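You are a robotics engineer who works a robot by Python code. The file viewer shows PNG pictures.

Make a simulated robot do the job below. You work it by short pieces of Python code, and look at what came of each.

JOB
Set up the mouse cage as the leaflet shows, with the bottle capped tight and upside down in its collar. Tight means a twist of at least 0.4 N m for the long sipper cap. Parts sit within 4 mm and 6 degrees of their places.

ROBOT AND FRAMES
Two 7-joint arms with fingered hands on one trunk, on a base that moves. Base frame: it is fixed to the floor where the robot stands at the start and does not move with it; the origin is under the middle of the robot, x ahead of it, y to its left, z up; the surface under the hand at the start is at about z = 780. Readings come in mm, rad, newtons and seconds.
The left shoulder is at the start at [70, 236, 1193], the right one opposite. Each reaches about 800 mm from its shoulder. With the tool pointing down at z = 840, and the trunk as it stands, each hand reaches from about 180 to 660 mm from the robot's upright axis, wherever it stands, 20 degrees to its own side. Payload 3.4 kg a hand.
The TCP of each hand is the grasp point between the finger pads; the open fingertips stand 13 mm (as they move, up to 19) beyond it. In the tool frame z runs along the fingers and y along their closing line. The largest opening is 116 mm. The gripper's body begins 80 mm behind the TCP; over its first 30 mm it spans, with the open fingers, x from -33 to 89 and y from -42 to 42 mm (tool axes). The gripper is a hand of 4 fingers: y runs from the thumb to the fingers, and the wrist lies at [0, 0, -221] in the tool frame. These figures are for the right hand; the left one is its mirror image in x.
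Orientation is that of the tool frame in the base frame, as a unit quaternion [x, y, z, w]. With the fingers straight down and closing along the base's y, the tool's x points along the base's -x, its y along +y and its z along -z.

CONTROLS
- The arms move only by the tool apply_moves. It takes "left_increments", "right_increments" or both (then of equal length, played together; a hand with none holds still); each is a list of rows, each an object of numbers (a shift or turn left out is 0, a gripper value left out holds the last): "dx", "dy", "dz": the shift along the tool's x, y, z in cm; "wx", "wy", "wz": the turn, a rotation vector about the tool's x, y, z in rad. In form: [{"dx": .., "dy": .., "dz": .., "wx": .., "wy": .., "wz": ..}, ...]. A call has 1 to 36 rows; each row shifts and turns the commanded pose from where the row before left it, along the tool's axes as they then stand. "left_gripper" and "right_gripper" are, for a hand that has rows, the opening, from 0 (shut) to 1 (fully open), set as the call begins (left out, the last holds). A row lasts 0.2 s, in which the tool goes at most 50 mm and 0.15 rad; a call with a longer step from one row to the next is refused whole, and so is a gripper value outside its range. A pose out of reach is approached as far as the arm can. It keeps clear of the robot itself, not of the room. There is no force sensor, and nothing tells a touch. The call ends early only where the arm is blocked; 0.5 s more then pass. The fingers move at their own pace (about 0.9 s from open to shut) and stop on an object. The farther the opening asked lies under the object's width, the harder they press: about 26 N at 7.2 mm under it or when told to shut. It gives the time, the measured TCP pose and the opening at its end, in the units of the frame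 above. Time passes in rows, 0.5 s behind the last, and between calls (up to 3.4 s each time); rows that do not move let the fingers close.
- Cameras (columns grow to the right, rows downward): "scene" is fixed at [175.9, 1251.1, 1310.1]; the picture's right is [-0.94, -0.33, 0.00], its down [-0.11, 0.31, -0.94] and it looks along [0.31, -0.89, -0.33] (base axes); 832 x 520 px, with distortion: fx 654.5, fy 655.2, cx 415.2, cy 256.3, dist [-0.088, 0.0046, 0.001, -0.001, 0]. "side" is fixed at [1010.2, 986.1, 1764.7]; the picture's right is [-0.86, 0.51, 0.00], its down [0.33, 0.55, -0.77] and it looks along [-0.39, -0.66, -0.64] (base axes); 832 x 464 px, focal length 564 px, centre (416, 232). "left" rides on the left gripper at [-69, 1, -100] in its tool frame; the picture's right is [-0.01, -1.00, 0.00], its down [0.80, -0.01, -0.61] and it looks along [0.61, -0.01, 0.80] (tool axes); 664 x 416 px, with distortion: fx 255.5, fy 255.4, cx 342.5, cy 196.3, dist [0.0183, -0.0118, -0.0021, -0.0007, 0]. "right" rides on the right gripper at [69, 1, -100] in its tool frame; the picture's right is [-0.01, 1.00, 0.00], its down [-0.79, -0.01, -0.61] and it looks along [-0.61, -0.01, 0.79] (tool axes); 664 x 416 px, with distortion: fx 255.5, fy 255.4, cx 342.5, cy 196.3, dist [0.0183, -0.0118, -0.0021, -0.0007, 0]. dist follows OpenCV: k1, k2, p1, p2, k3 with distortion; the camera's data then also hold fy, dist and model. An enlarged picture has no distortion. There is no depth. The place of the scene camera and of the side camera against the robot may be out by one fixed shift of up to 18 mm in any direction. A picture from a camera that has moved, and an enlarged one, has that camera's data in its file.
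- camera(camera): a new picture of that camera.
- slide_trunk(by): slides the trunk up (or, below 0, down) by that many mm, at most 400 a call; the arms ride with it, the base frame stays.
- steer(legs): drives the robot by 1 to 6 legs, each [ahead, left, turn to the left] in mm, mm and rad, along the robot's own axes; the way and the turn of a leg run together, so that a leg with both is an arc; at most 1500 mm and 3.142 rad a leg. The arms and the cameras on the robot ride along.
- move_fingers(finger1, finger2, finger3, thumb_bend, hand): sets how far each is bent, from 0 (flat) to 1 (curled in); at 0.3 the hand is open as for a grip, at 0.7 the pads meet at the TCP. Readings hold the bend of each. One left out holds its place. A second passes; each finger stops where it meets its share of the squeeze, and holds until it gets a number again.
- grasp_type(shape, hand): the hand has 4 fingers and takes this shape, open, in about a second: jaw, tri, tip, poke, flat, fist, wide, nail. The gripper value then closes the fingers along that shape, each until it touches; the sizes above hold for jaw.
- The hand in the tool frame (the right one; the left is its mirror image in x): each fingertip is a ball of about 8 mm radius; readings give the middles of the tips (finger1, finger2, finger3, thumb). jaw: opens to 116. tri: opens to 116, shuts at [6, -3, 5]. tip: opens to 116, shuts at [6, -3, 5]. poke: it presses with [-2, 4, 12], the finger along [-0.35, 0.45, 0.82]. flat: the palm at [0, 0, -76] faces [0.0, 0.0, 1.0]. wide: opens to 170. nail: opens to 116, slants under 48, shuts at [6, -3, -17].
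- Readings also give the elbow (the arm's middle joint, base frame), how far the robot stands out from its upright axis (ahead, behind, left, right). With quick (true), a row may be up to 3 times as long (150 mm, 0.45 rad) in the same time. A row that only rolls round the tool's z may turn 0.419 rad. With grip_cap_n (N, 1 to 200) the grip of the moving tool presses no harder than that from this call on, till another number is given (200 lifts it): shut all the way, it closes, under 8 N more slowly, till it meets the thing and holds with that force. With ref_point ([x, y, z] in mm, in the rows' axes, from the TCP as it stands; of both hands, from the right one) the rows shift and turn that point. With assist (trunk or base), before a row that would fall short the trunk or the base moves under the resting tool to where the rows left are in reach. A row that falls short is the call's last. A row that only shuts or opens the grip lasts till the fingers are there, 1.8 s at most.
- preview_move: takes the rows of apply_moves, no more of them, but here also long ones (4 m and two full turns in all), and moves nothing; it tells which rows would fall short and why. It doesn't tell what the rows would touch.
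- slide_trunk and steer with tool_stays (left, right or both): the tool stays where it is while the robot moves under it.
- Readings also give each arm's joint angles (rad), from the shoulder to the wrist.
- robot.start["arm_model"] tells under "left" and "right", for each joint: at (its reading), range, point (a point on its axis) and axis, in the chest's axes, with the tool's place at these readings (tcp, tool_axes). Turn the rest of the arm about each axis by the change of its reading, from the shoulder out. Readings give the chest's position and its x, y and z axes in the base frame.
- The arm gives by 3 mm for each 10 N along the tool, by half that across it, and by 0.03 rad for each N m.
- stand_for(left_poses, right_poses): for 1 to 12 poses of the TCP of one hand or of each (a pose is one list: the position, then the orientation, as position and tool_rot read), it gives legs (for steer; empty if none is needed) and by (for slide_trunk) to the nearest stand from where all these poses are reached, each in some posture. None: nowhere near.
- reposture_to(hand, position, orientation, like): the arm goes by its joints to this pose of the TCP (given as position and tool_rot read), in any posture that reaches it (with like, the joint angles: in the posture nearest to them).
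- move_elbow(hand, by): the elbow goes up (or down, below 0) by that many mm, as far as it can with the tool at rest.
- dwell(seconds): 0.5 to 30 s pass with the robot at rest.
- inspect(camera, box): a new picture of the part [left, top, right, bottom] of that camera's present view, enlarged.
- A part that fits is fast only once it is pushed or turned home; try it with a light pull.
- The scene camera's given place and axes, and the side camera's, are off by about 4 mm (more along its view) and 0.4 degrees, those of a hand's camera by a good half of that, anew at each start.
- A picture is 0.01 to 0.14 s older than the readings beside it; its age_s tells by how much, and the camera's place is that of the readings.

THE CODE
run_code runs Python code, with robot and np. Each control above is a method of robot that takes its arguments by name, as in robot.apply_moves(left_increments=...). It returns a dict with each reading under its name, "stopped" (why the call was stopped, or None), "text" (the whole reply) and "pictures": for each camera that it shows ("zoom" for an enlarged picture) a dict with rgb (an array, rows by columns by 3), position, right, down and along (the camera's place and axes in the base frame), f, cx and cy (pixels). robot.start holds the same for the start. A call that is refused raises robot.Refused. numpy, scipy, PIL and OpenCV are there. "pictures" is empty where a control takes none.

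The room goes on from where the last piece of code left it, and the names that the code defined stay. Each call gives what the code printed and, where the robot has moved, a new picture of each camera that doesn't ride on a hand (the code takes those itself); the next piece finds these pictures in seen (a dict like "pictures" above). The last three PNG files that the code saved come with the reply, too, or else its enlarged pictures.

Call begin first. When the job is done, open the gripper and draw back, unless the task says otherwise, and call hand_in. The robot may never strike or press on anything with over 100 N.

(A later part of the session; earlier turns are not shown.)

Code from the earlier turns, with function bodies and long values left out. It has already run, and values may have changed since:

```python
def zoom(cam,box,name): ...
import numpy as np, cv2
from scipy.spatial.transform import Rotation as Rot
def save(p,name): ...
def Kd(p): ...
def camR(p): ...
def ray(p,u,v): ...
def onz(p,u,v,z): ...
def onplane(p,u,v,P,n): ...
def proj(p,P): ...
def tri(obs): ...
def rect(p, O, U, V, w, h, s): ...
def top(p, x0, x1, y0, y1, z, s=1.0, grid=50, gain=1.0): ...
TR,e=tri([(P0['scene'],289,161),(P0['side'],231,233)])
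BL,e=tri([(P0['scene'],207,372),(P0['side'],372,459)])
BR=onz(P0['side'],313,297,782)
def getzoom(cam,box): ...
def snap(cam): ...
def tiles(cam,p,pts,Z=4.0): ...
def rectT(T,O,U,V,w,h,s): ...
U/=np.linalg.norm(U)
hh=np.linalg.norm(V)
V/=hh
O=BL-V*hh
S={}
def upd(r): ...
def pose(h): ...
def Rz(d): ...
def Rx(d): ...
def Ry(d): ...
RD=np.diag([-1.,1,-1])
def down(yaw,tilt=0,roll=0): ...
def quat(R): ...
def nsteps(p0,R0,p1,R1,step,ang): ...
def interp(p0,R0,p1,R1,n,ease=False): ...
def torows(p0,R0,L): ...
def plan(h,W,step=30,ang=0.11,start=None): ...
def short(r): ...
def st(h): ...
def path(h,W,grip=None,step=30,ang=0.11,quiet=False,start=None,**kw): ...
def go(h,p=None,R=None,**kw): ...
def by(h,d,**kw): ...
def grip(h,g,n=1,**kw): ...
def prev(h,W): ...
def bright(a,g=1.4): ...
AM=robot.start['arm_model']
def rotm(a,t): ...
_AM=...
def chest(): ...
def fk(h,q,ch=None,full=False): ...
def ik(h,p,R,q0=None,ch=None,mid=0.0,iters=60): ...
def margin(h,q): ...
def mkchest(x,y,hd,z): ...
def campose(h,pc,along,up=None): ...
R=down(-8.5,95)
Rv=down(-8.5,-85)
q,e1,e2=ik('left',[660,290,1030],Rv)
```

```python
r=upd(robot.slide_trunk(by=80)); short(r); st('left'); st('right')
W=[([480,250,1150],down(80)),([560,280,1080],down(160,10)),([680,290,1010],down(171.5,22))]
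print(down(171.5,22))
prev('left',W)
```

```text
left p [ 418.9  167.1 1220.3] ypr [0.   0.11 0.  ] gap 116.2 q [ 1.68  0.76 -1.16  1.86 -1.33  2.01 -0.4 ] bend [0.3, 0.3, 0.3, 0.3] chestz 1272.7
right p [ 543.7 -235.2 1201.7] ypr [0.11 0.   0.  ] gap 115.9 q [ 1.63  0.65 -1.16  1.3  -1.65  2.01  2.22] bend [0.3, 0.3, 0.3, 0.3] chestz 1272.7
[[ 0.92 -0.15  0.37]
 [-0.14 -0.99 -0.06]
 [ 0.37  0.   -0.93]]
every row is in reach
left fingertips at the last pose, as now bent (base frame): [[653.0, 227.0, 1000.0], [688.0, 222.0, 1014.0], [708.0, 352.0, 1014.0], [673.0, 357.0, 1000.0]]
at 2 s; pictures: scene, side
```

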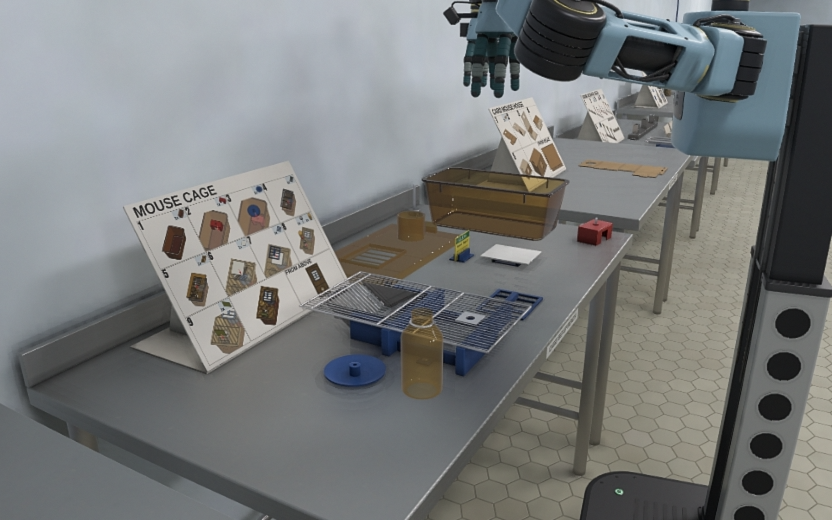

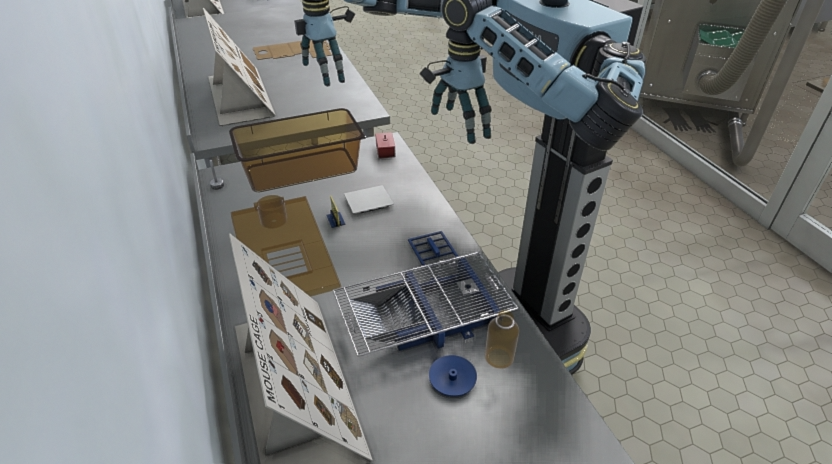

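```python
path('left',W,step=35,ang=0.11)
pL=snap('left'); save(pL,'a.png')
```

```text
>> left joints allow a turn about the tool's z of: [4.712, -1.222]
err [ 0.2 -0.8  1.2] [ 0.06  0.25 -0.14] left p [ 680.2  289.2 1011.2] ypr [171.35  21.74  -0.03] gap 116.2 q [ 1.49  0.66 -1.63  1.03 -1.66  1.08  1.81] bend [0.3, 0.3, 0.3, 0.3] chestz 1274.4
at 9 s; pictures: scene, side, a.png
```

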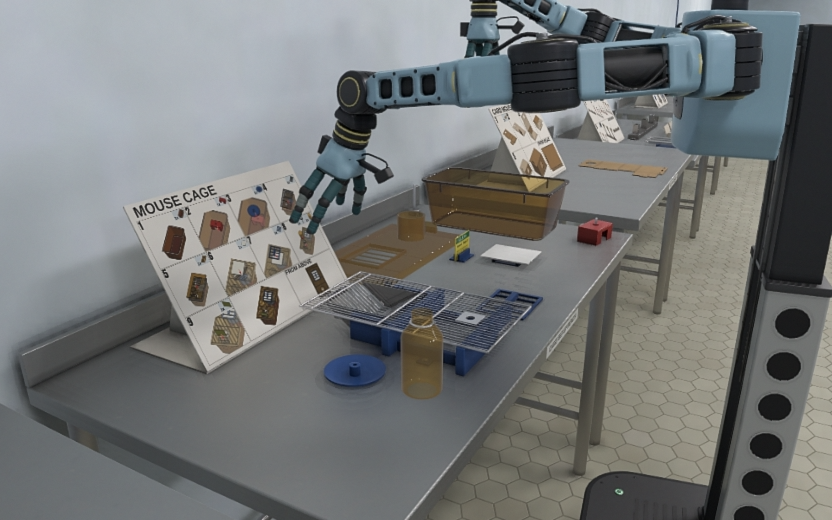

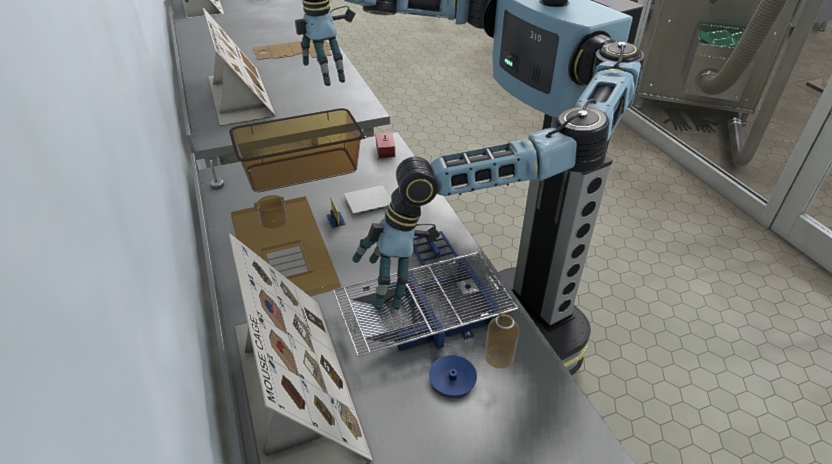

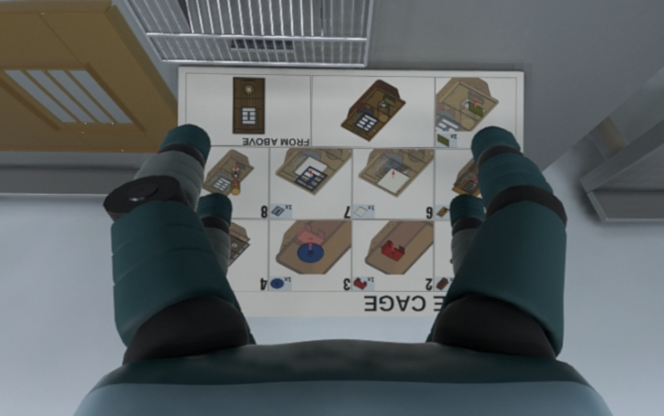

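```python
r=upd(robot.grasp_type(shape='wide',hand='left'))
pL=snap('left')
T=tiles('left',pL,[O,TR,BL,BR],6);print(len(T))
# refine leaflet plane with corners seen here
im=rectT(T,O-U*10-V*10,U,V,int(460/0.15),int((hh+20)/0.15),0.15)
LEAF=im; LT=T
im=bright(im,1.4)
save(cv2.resize(im,None,fx=0.5,fy=0.5,interpolation=cv2.INTER_AREA),'a.png')
save(im[200:850,780:2250],'b.png')
save(im[1380:2050,800:2950],'c.png')
```

```text
20
at 10 s; pictures: scene, side, a.png, b.png
```

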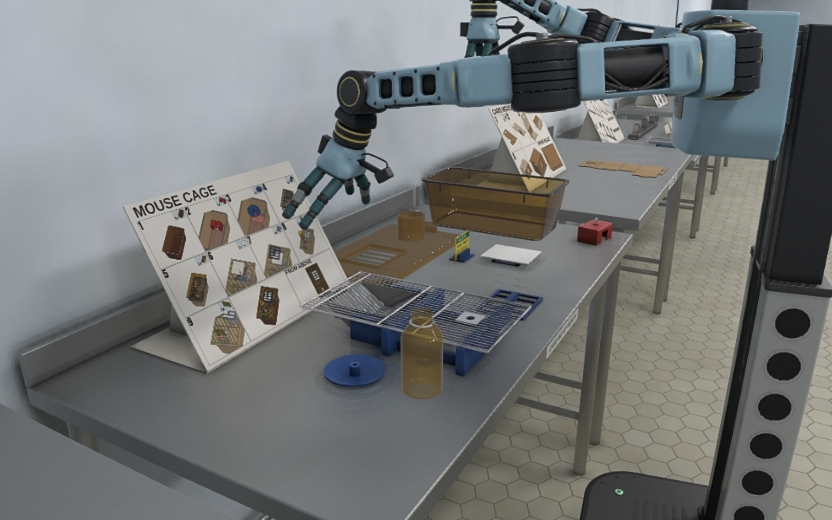

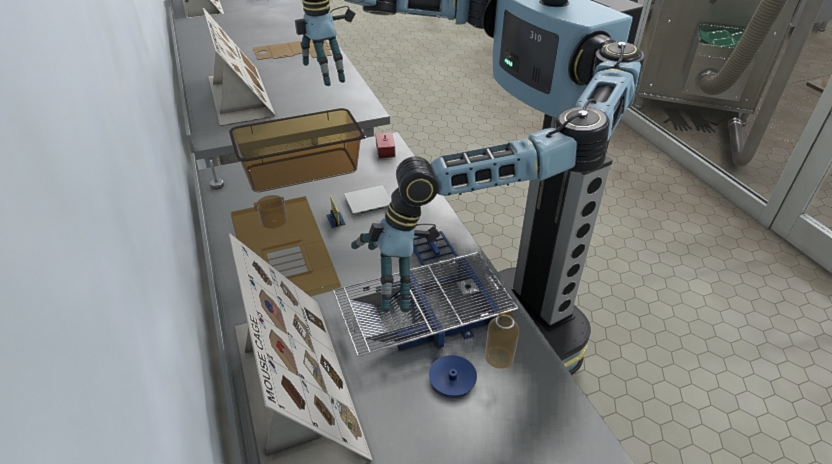

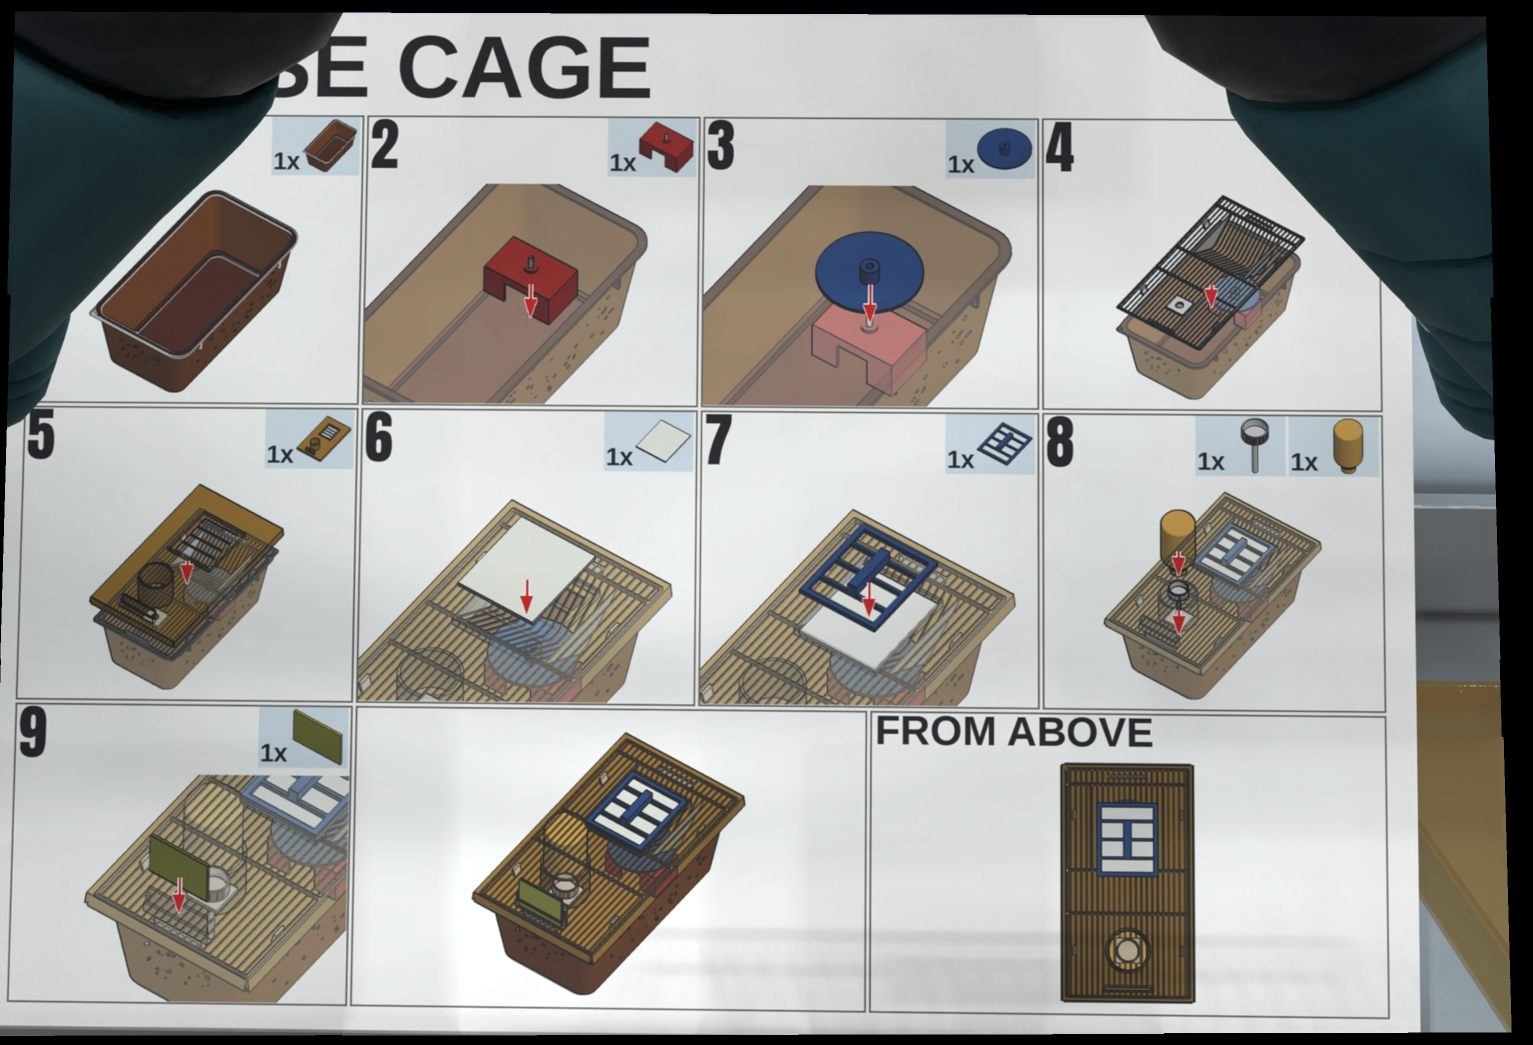

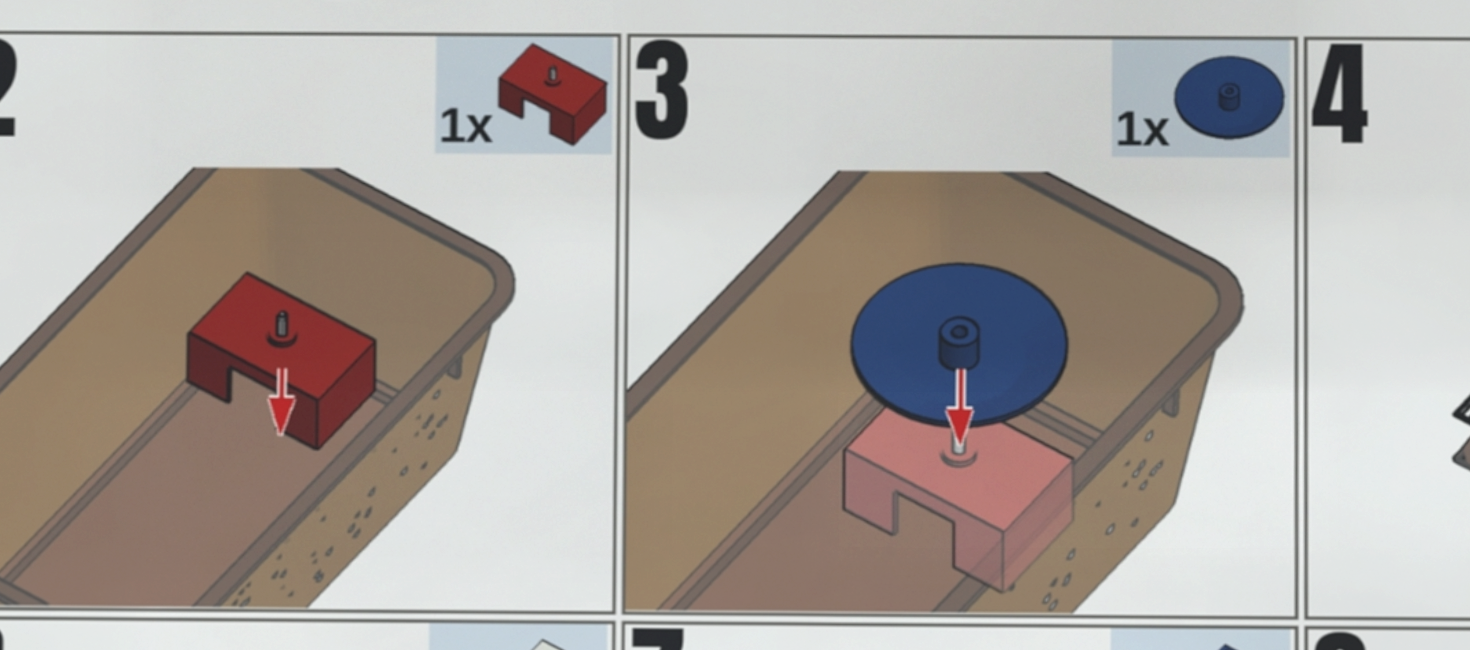

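```python
def crop(im,x0,y0,x1,y1,k=2,g=1.6): return cv2.resize(bright(im[y0:y1,x0:x1],g),None,fx=k,fy=k,interpolation=cv2.INTER_CUBIC)
save(np.hstack([crop(LEAF,2180,360,2680,840),crop(LEAF,140,940,640,1420)]),'a.png')
save(np.hstack([crop(LEAF,900,1440,1540,2030,g=1.5),crop(LEAF,2080,1440,2440,2030,g=2)]),'b.png')
save(np.hstack([crop(LEAF,140,340,640,820),crop(LEAF,2180,960,2680,1440)]),'c.png')
```

```text
at 10 s; pictures: a.png, b.png, c.png
```

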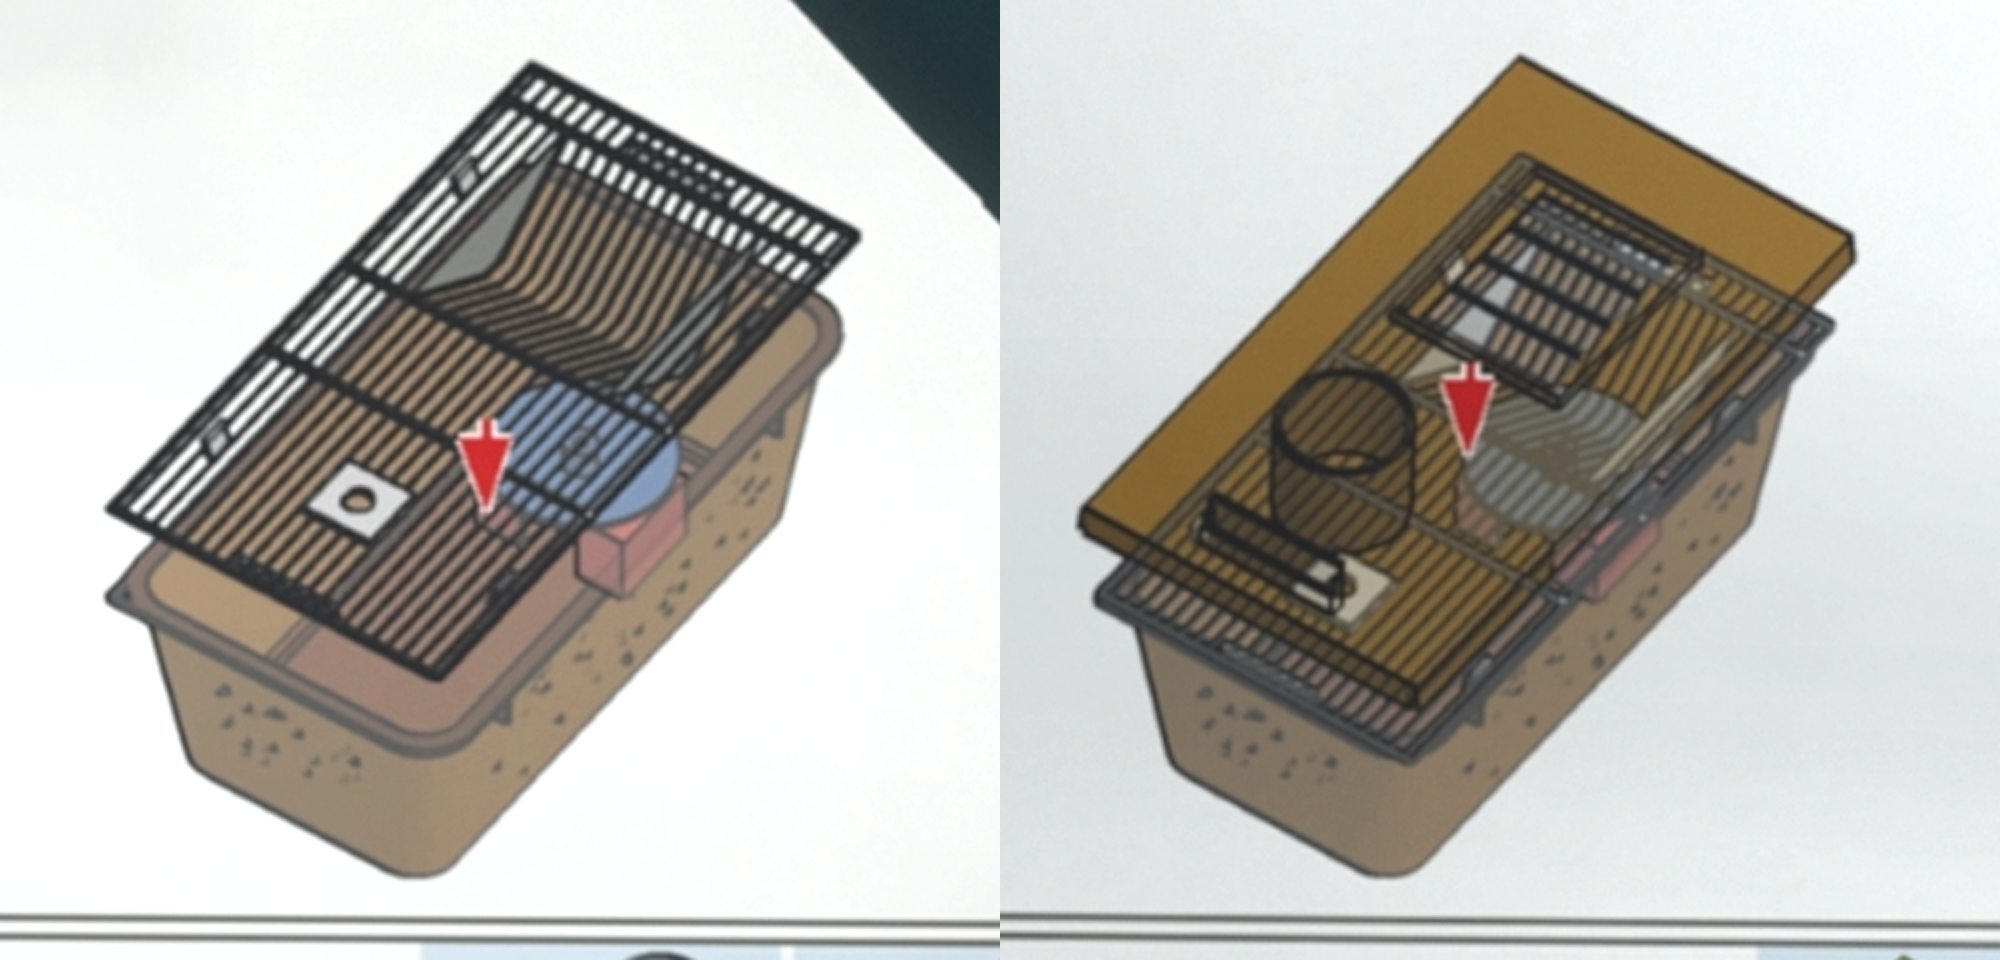

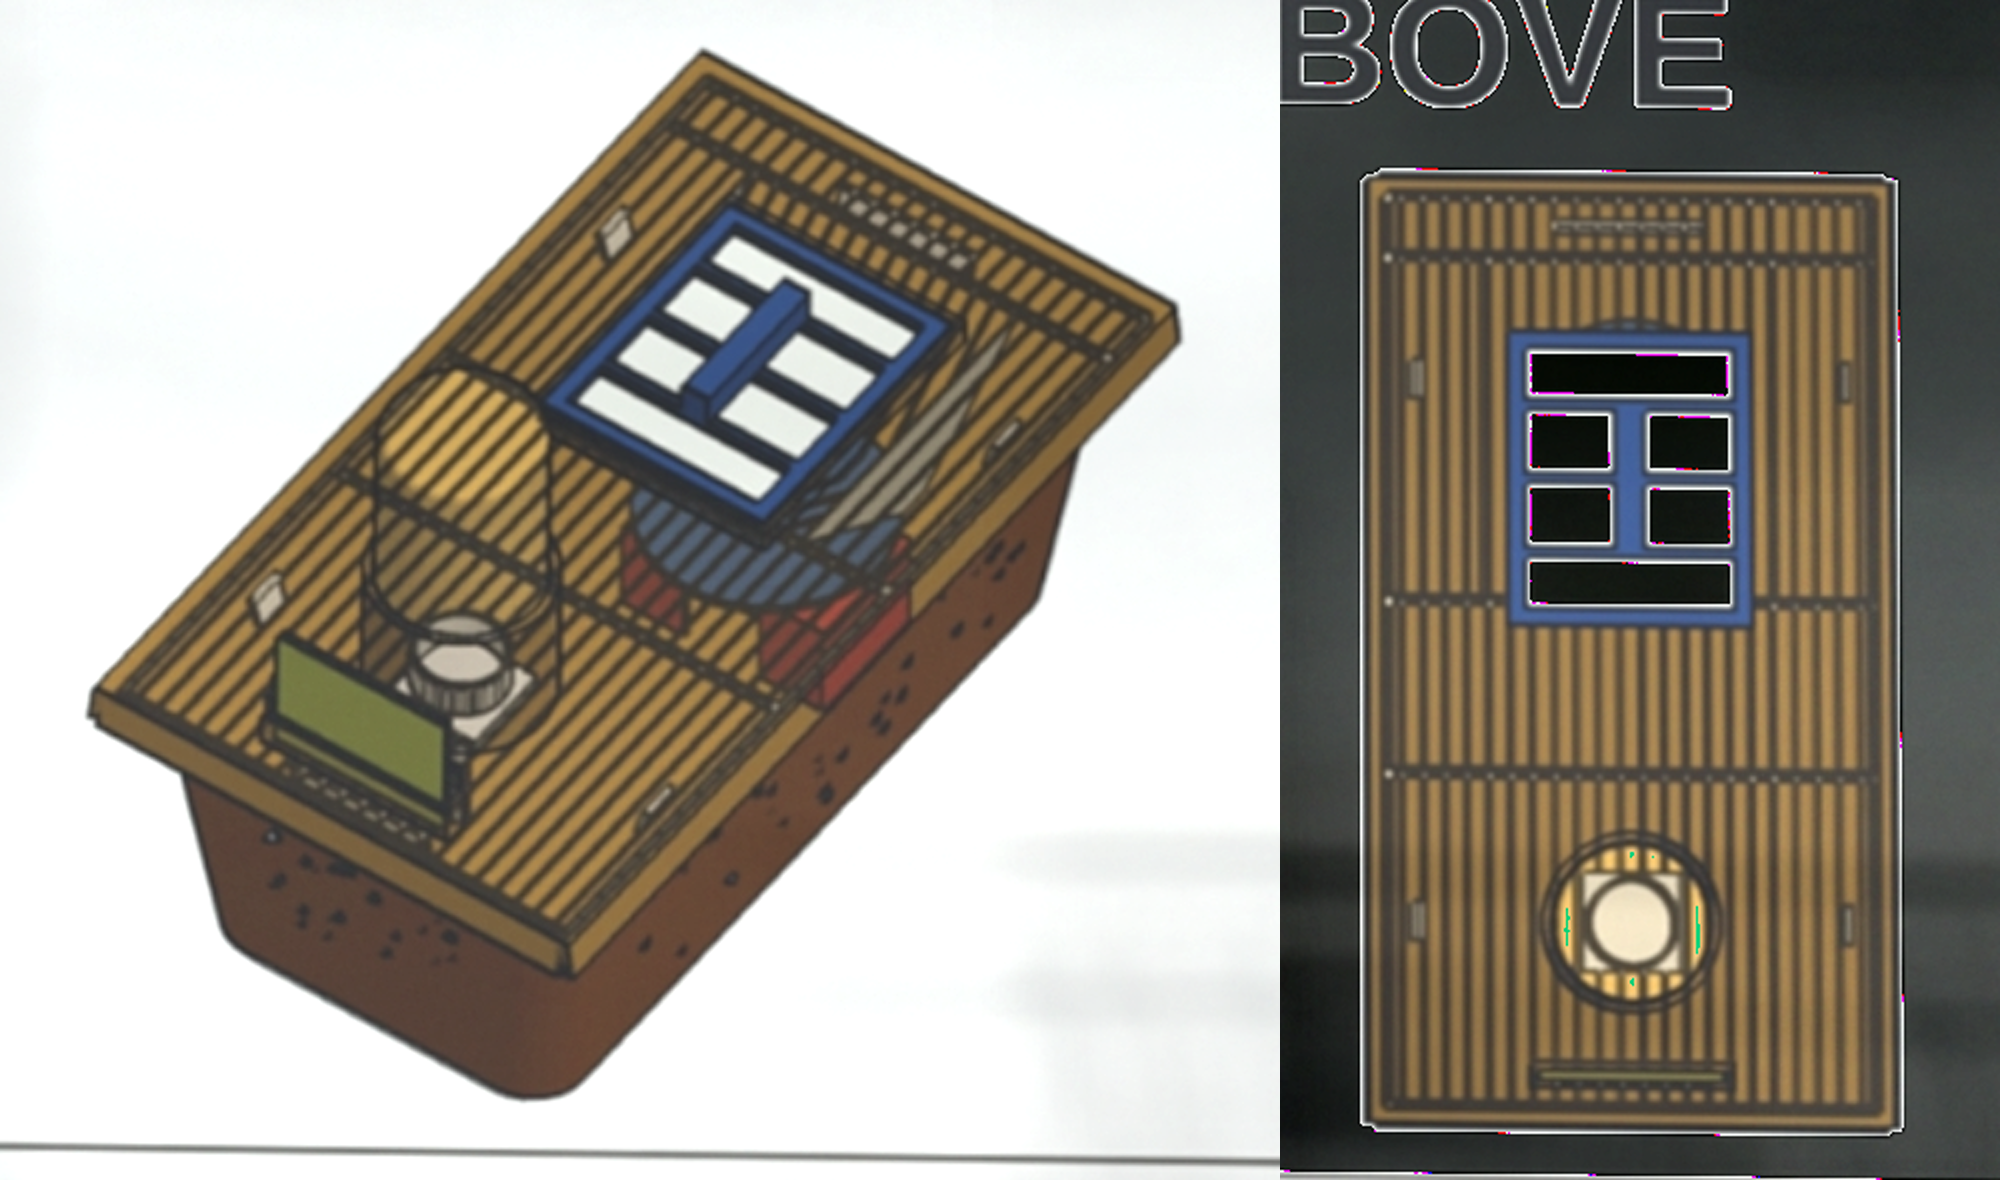

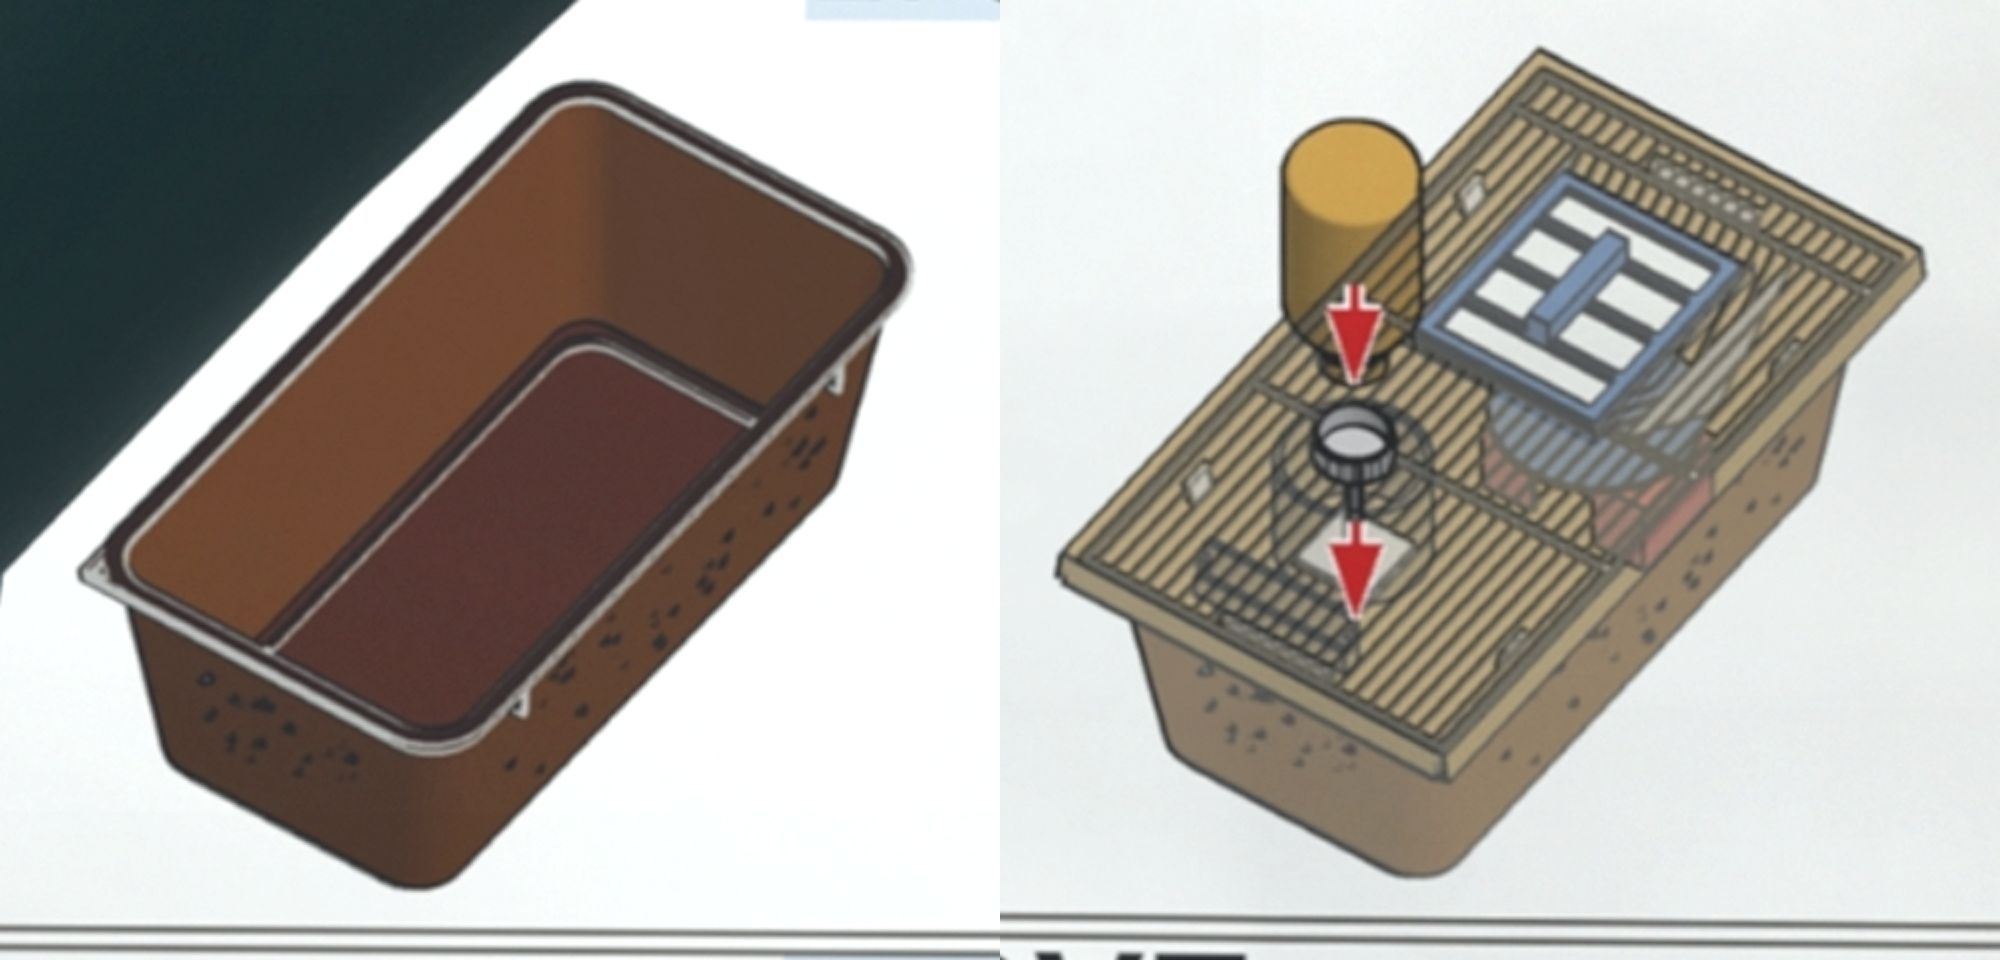

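```python
open('lib5.py','w').write('''
TH=-8.5
RB=Rz(TH)
def B(u,v,z): return RB@np.array([u,v,z],float)
def toB(p): return np.array(p,float)@RB
def bd(yaw=0,tilt=0,roll=0): return down(TH+yaw,tilt,roll)
VW={}
def hi(cam,name=None,Z=3.0,box=None):
    p=snap(cam);H,W=p['rgb'].shape[:2]
    if box is None: box=[0,0,W,H*0.85 if cam in('left','right') else H]
    x0,y0,x1,y1=box;tw,th=W/Z,H/Z
    nx=max(1,int(np.ceil((x1-x0-tw)/(tw*0.88)))+1); ny=max(1,int(np.ceil((y1-y0-th)/(th*0.88)))+1)
    f=p['f']*Z;cx=(p['cx']-x0)*Z;cy=(p['cy']-y0)*Z;w=int((x1-x0)*Z);h=int((y1-y0)*Z)
    acc=np.zeros((h,w,3),np.float32);ws=np.zeros((h,w),np.float32)+1e-6
    for x in np.linspace(x0,max(x0,x1-tw),nx):
        for y in np.linspace(y0,max(y0,y1-th),ny):
            t=getzoom(cam,[x,y,min(W,x+tw),min(H,y+th)]);k=f/t['f']
            M=np.array([[k,0,cx-k*t['cx']],[0,k,cy-k*t['cy']]]);hh,ww=t['rgb'].shape[:2]
            u,v=np.meshgrid(np.arange(ww),np.arange(hh));wt=np.clip(np.minimum(np.minimum(u,ww-1-u),np.minimum(v,hh-1-v))-1,0,30).astype(np.float32)
            wt=cv2.warpAffine(wt,M,(w,h));acc+=cv2.warpAffine(t['rgb'],M,(w,h),flags=cv2.INTER_CUBIC,borderMode=cv2.BORDER_REPLICATE)*wt[...,None];ws+=wt
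    o=dict(rgb=(acc/ws[...,None]).astype(np.uint8),position=np.array(p['position']),right=p['right'],down=p['down'],along=p['along'],f=f,cx=cx,cy=cy,cam=cam)
    if cam in('left','right'): o['tcp']=pose(cam)
    o['raw']={k:o[k] for k in('position','right','down','along')}
    o=fix(o)
    if name: VW[name]=o
    return o
CAL={}
def fix(o):
    c=o['cam']
    if c in CAL:
        raw=o['raw'];R=camR(raw);d=CAL[c]
        R2=R@Rot.from_rotvec(d[3:6]).as_matrix()
        o['position']=np.array(raw['position'])+R@d[:3];o['right'],o['down'],o['along']=R2.T
    return o
def topB(p,u0,u1,v0,v1,z,s=0.5,grid=20,gain=1.4):
    w=int((v1-v0)/s);h=int((u1-u0)/s)
    im=bright(rect(p,B(u1,v1,z),-RB[:,1],-RB[:,0],w,h,s),float(gain))
    if grid:
        ov=im.copy()
        for x in np.arange(np.ceil(u0/grid)*grid,u1+1e-6,grid):
            j=int(round((u1-x)/s)); cv2.line(ov,(0,j),(w,j),(0,255,0),1)
            for a in(im,ov):cv2.putText(a,'%d'%x,(2,j-2),0,0.4,(255,255,0),1)
        for y in np.arange(np.ceil(v0/grid)*grid,v1+1e-6,grid):
            i=int(round((v1-y)/s)); cv2.line(ov,(i,0),(i,h),(0,255,0),1)
            for a in(im,ov):cv2.putText(a,'%d'%y,(i+2,12),0,0.4,(255,255,0),1)
        im=cv2.addWeighted(im,0.8,ov,0.2,0)
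    return im
def sub(p,x0,y0,x1,y1,k=1.0,g=1.4):
    o=dict(p);a=p['rgb'][int(y0):int(y1),int(x0):int(x1)]
    o['rgb']=bright(cv2.resize(a,None,fx=k,fy=k,interpolation=cv2.INTER_CUBIC if k>=1 else cv2.INTER_AREA),float(g))
    o['f']=p['f']*k;o['cx']=(p['cx']-int(x0)+0.5)*k-0.5;o['cy']=(p['cy']-int(y0)+0.5)*k-0.5
    if 'fy' in p:o['fy']=p['fy']*k
    return o
def draw(p,polys,col=(0,255,0),closed=True):
    im=p['rgb'].copy()
    for P in polys:
        q=proj(p,P)
        if len(q)==1: cv2.drawMarker(im,tuple(int(round(x)) for x in q[0]),col,cv2.MARKER_CROSS,9,1)
        else: cv2.polylines(im,[np.round(q*8).astype(np.int32)],closed,col,1,cv2.LINE_AA,3)
    o=dict(p);o['rgb']=im;return o
def around(p,P,rad,size=600,g=1.4):
    # virtual camera aimed at P, upright where it can be
    o=np.array(p['position'],float);a=np.array(P,float)-o;D=np.linalg.norm(a);a/=D
    dn=np.array([0,0,-1.]) if abs(a[2])<0.9 else -RB[:,0]
    r=np.cross(dn,a);r/=np.linalg.norm(r);d=np.cross(a,r);s=2*rad/size
    im=rect(p,np.array(P,float)-(r+d)*s*(size/2),r,d,size,size,s)
    return dict(rgb=bright(im,float(g)),position=o,right=r,down=d,along=a,f=D/s,cx=size/2,cy=size/2)
def circ(c,r,n=48,U=(1,0,0),V=(0,1,0)):
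    t=np.linspace(0,2*np.pi,n,endpoint=False);return np.array(c,float)+r*(np.outer(np.cos(t),U)+np.outer(np.sin(t),V))
''')
exec(open('lib5.py').read())
def bright(a,g=1.4):
    a=a['rgb'] if isinstance(a,dict) else a
    return np.clip(a*float(g),0,255).astype(np.uint8)
go('left',B(430,400,1060),bd(180,-8))
v=hi('left','L1'); save(sub(v,0,0,1992,1060,0.75),'a.png')
```

```text
>> left joints allow a turn about the tool's z of: [4.887, -1.047]
err [-0.9   0.05 -2.  ] [-0.04 -0.64  0.33] left p [ 483.5  332.1 1058. ] ypr [171.84  -7.36  -0.05] gap 169.2 q [ 1.61  1.04 -1.63  1.58 -1.5   1.66  1.97] bend [0.0, 0.0, 0.0, 0.0] chestz 1282.8
at 12 s; pictures: scene, side, a.png
```

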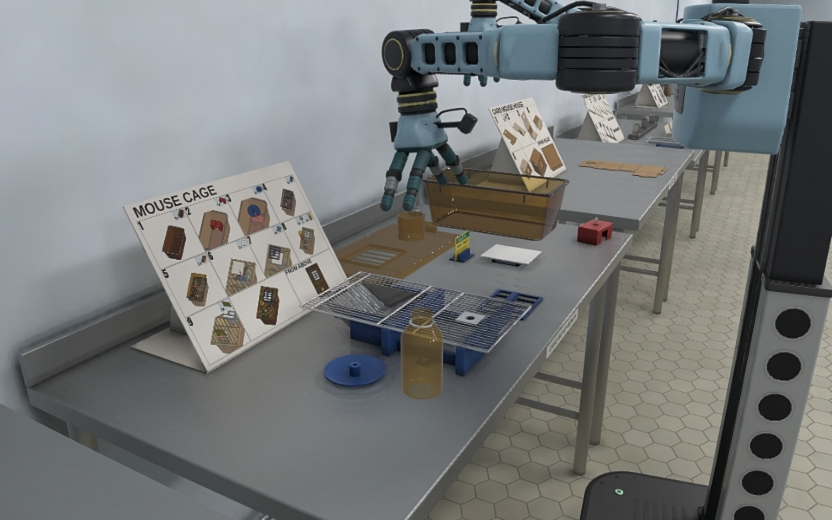

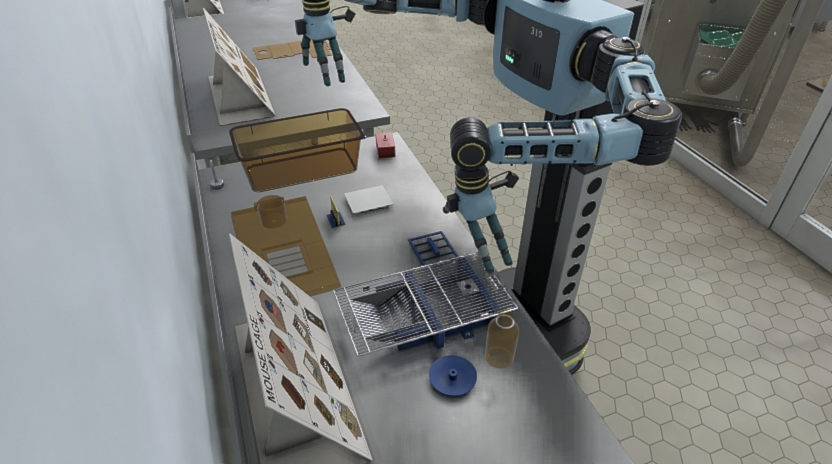

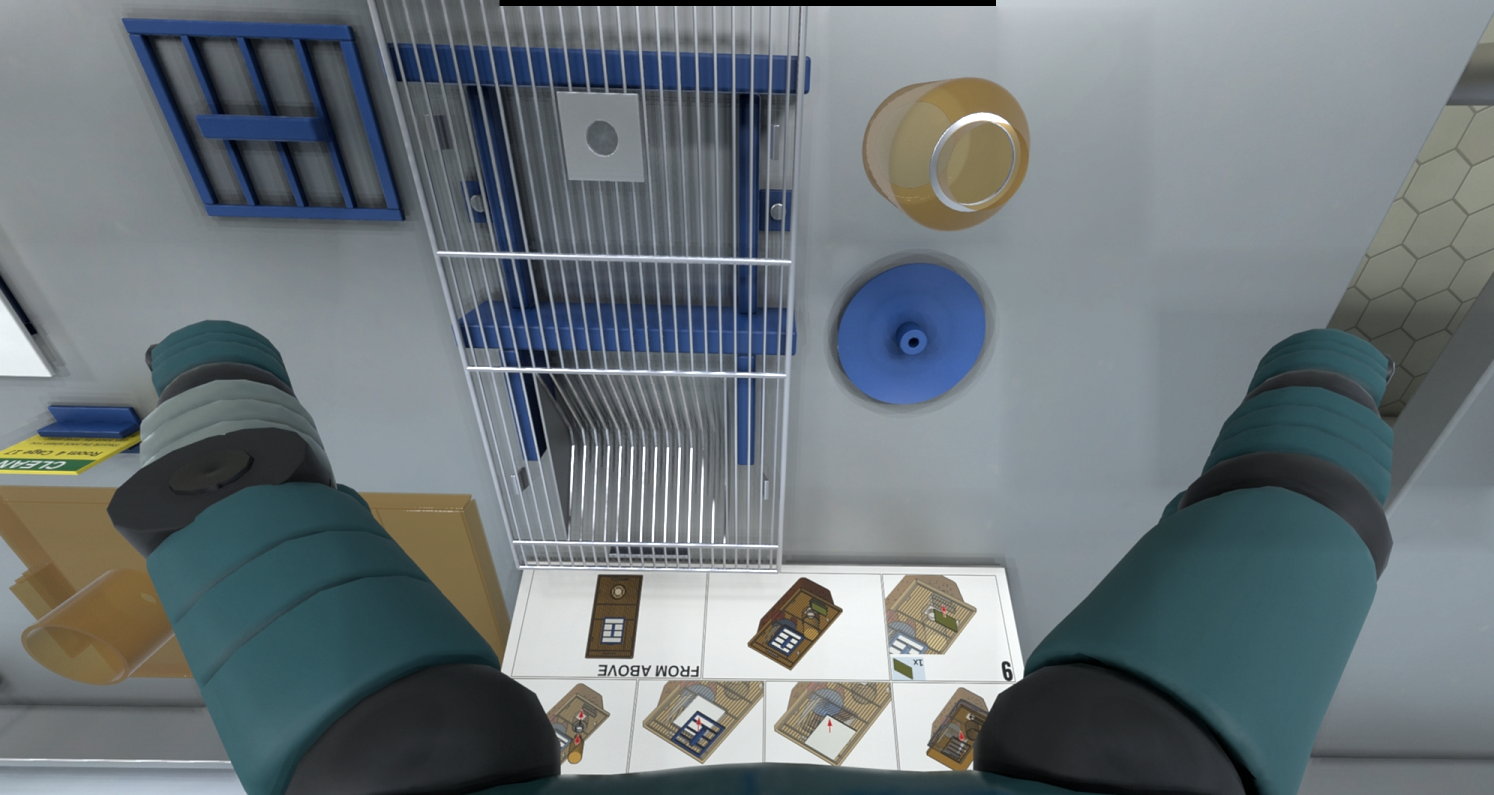

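```python
path('left',[(B(480,380,1060),bd(90,-15))])
v=hi('left','L2'); save(sub(v,0,0,1992,1060,0.75),'a.png')
path('left',[(B(480,330,1060),bd(0,-30))])
v=hi('left','L3'); save(sub(v,0,0,1992,1060,0.75),'b.png')
```

```text
>> left joints allow a turn about the tool's z of: [3.491, -2.443]
err [ 0.3  -1.48  0.9 ] [ 0.08  0.05 -0.  ] left p [ 531.2  303.4 1060.9] ypr [ 81.48 -15.07   0.06] gap 169.2 q [ 1.64  0.86 -1.69  1.57 -1.75  1.64  0.56] bend [0.0, 0.0, 0.0, 0.0] chestz 1285.9
  >> left joints allow a turn about the tool's z of: [2.269, -3.84]
err [-1.5   1.57  0.6 ] [-0.05  0.01 -0.18] left p [ 522.   257.  1060.6] ypr [ -8.65 -30.    -0.06] gap 169.2 q [ 1.61  1.22 -1.72  2.08 -1.99  1.08 -0.75] bend [0.0, 0.0, 0.0, 0.0] chestz 1285.9
at 19 s; pictures: scene, side, a.png, b.png
```

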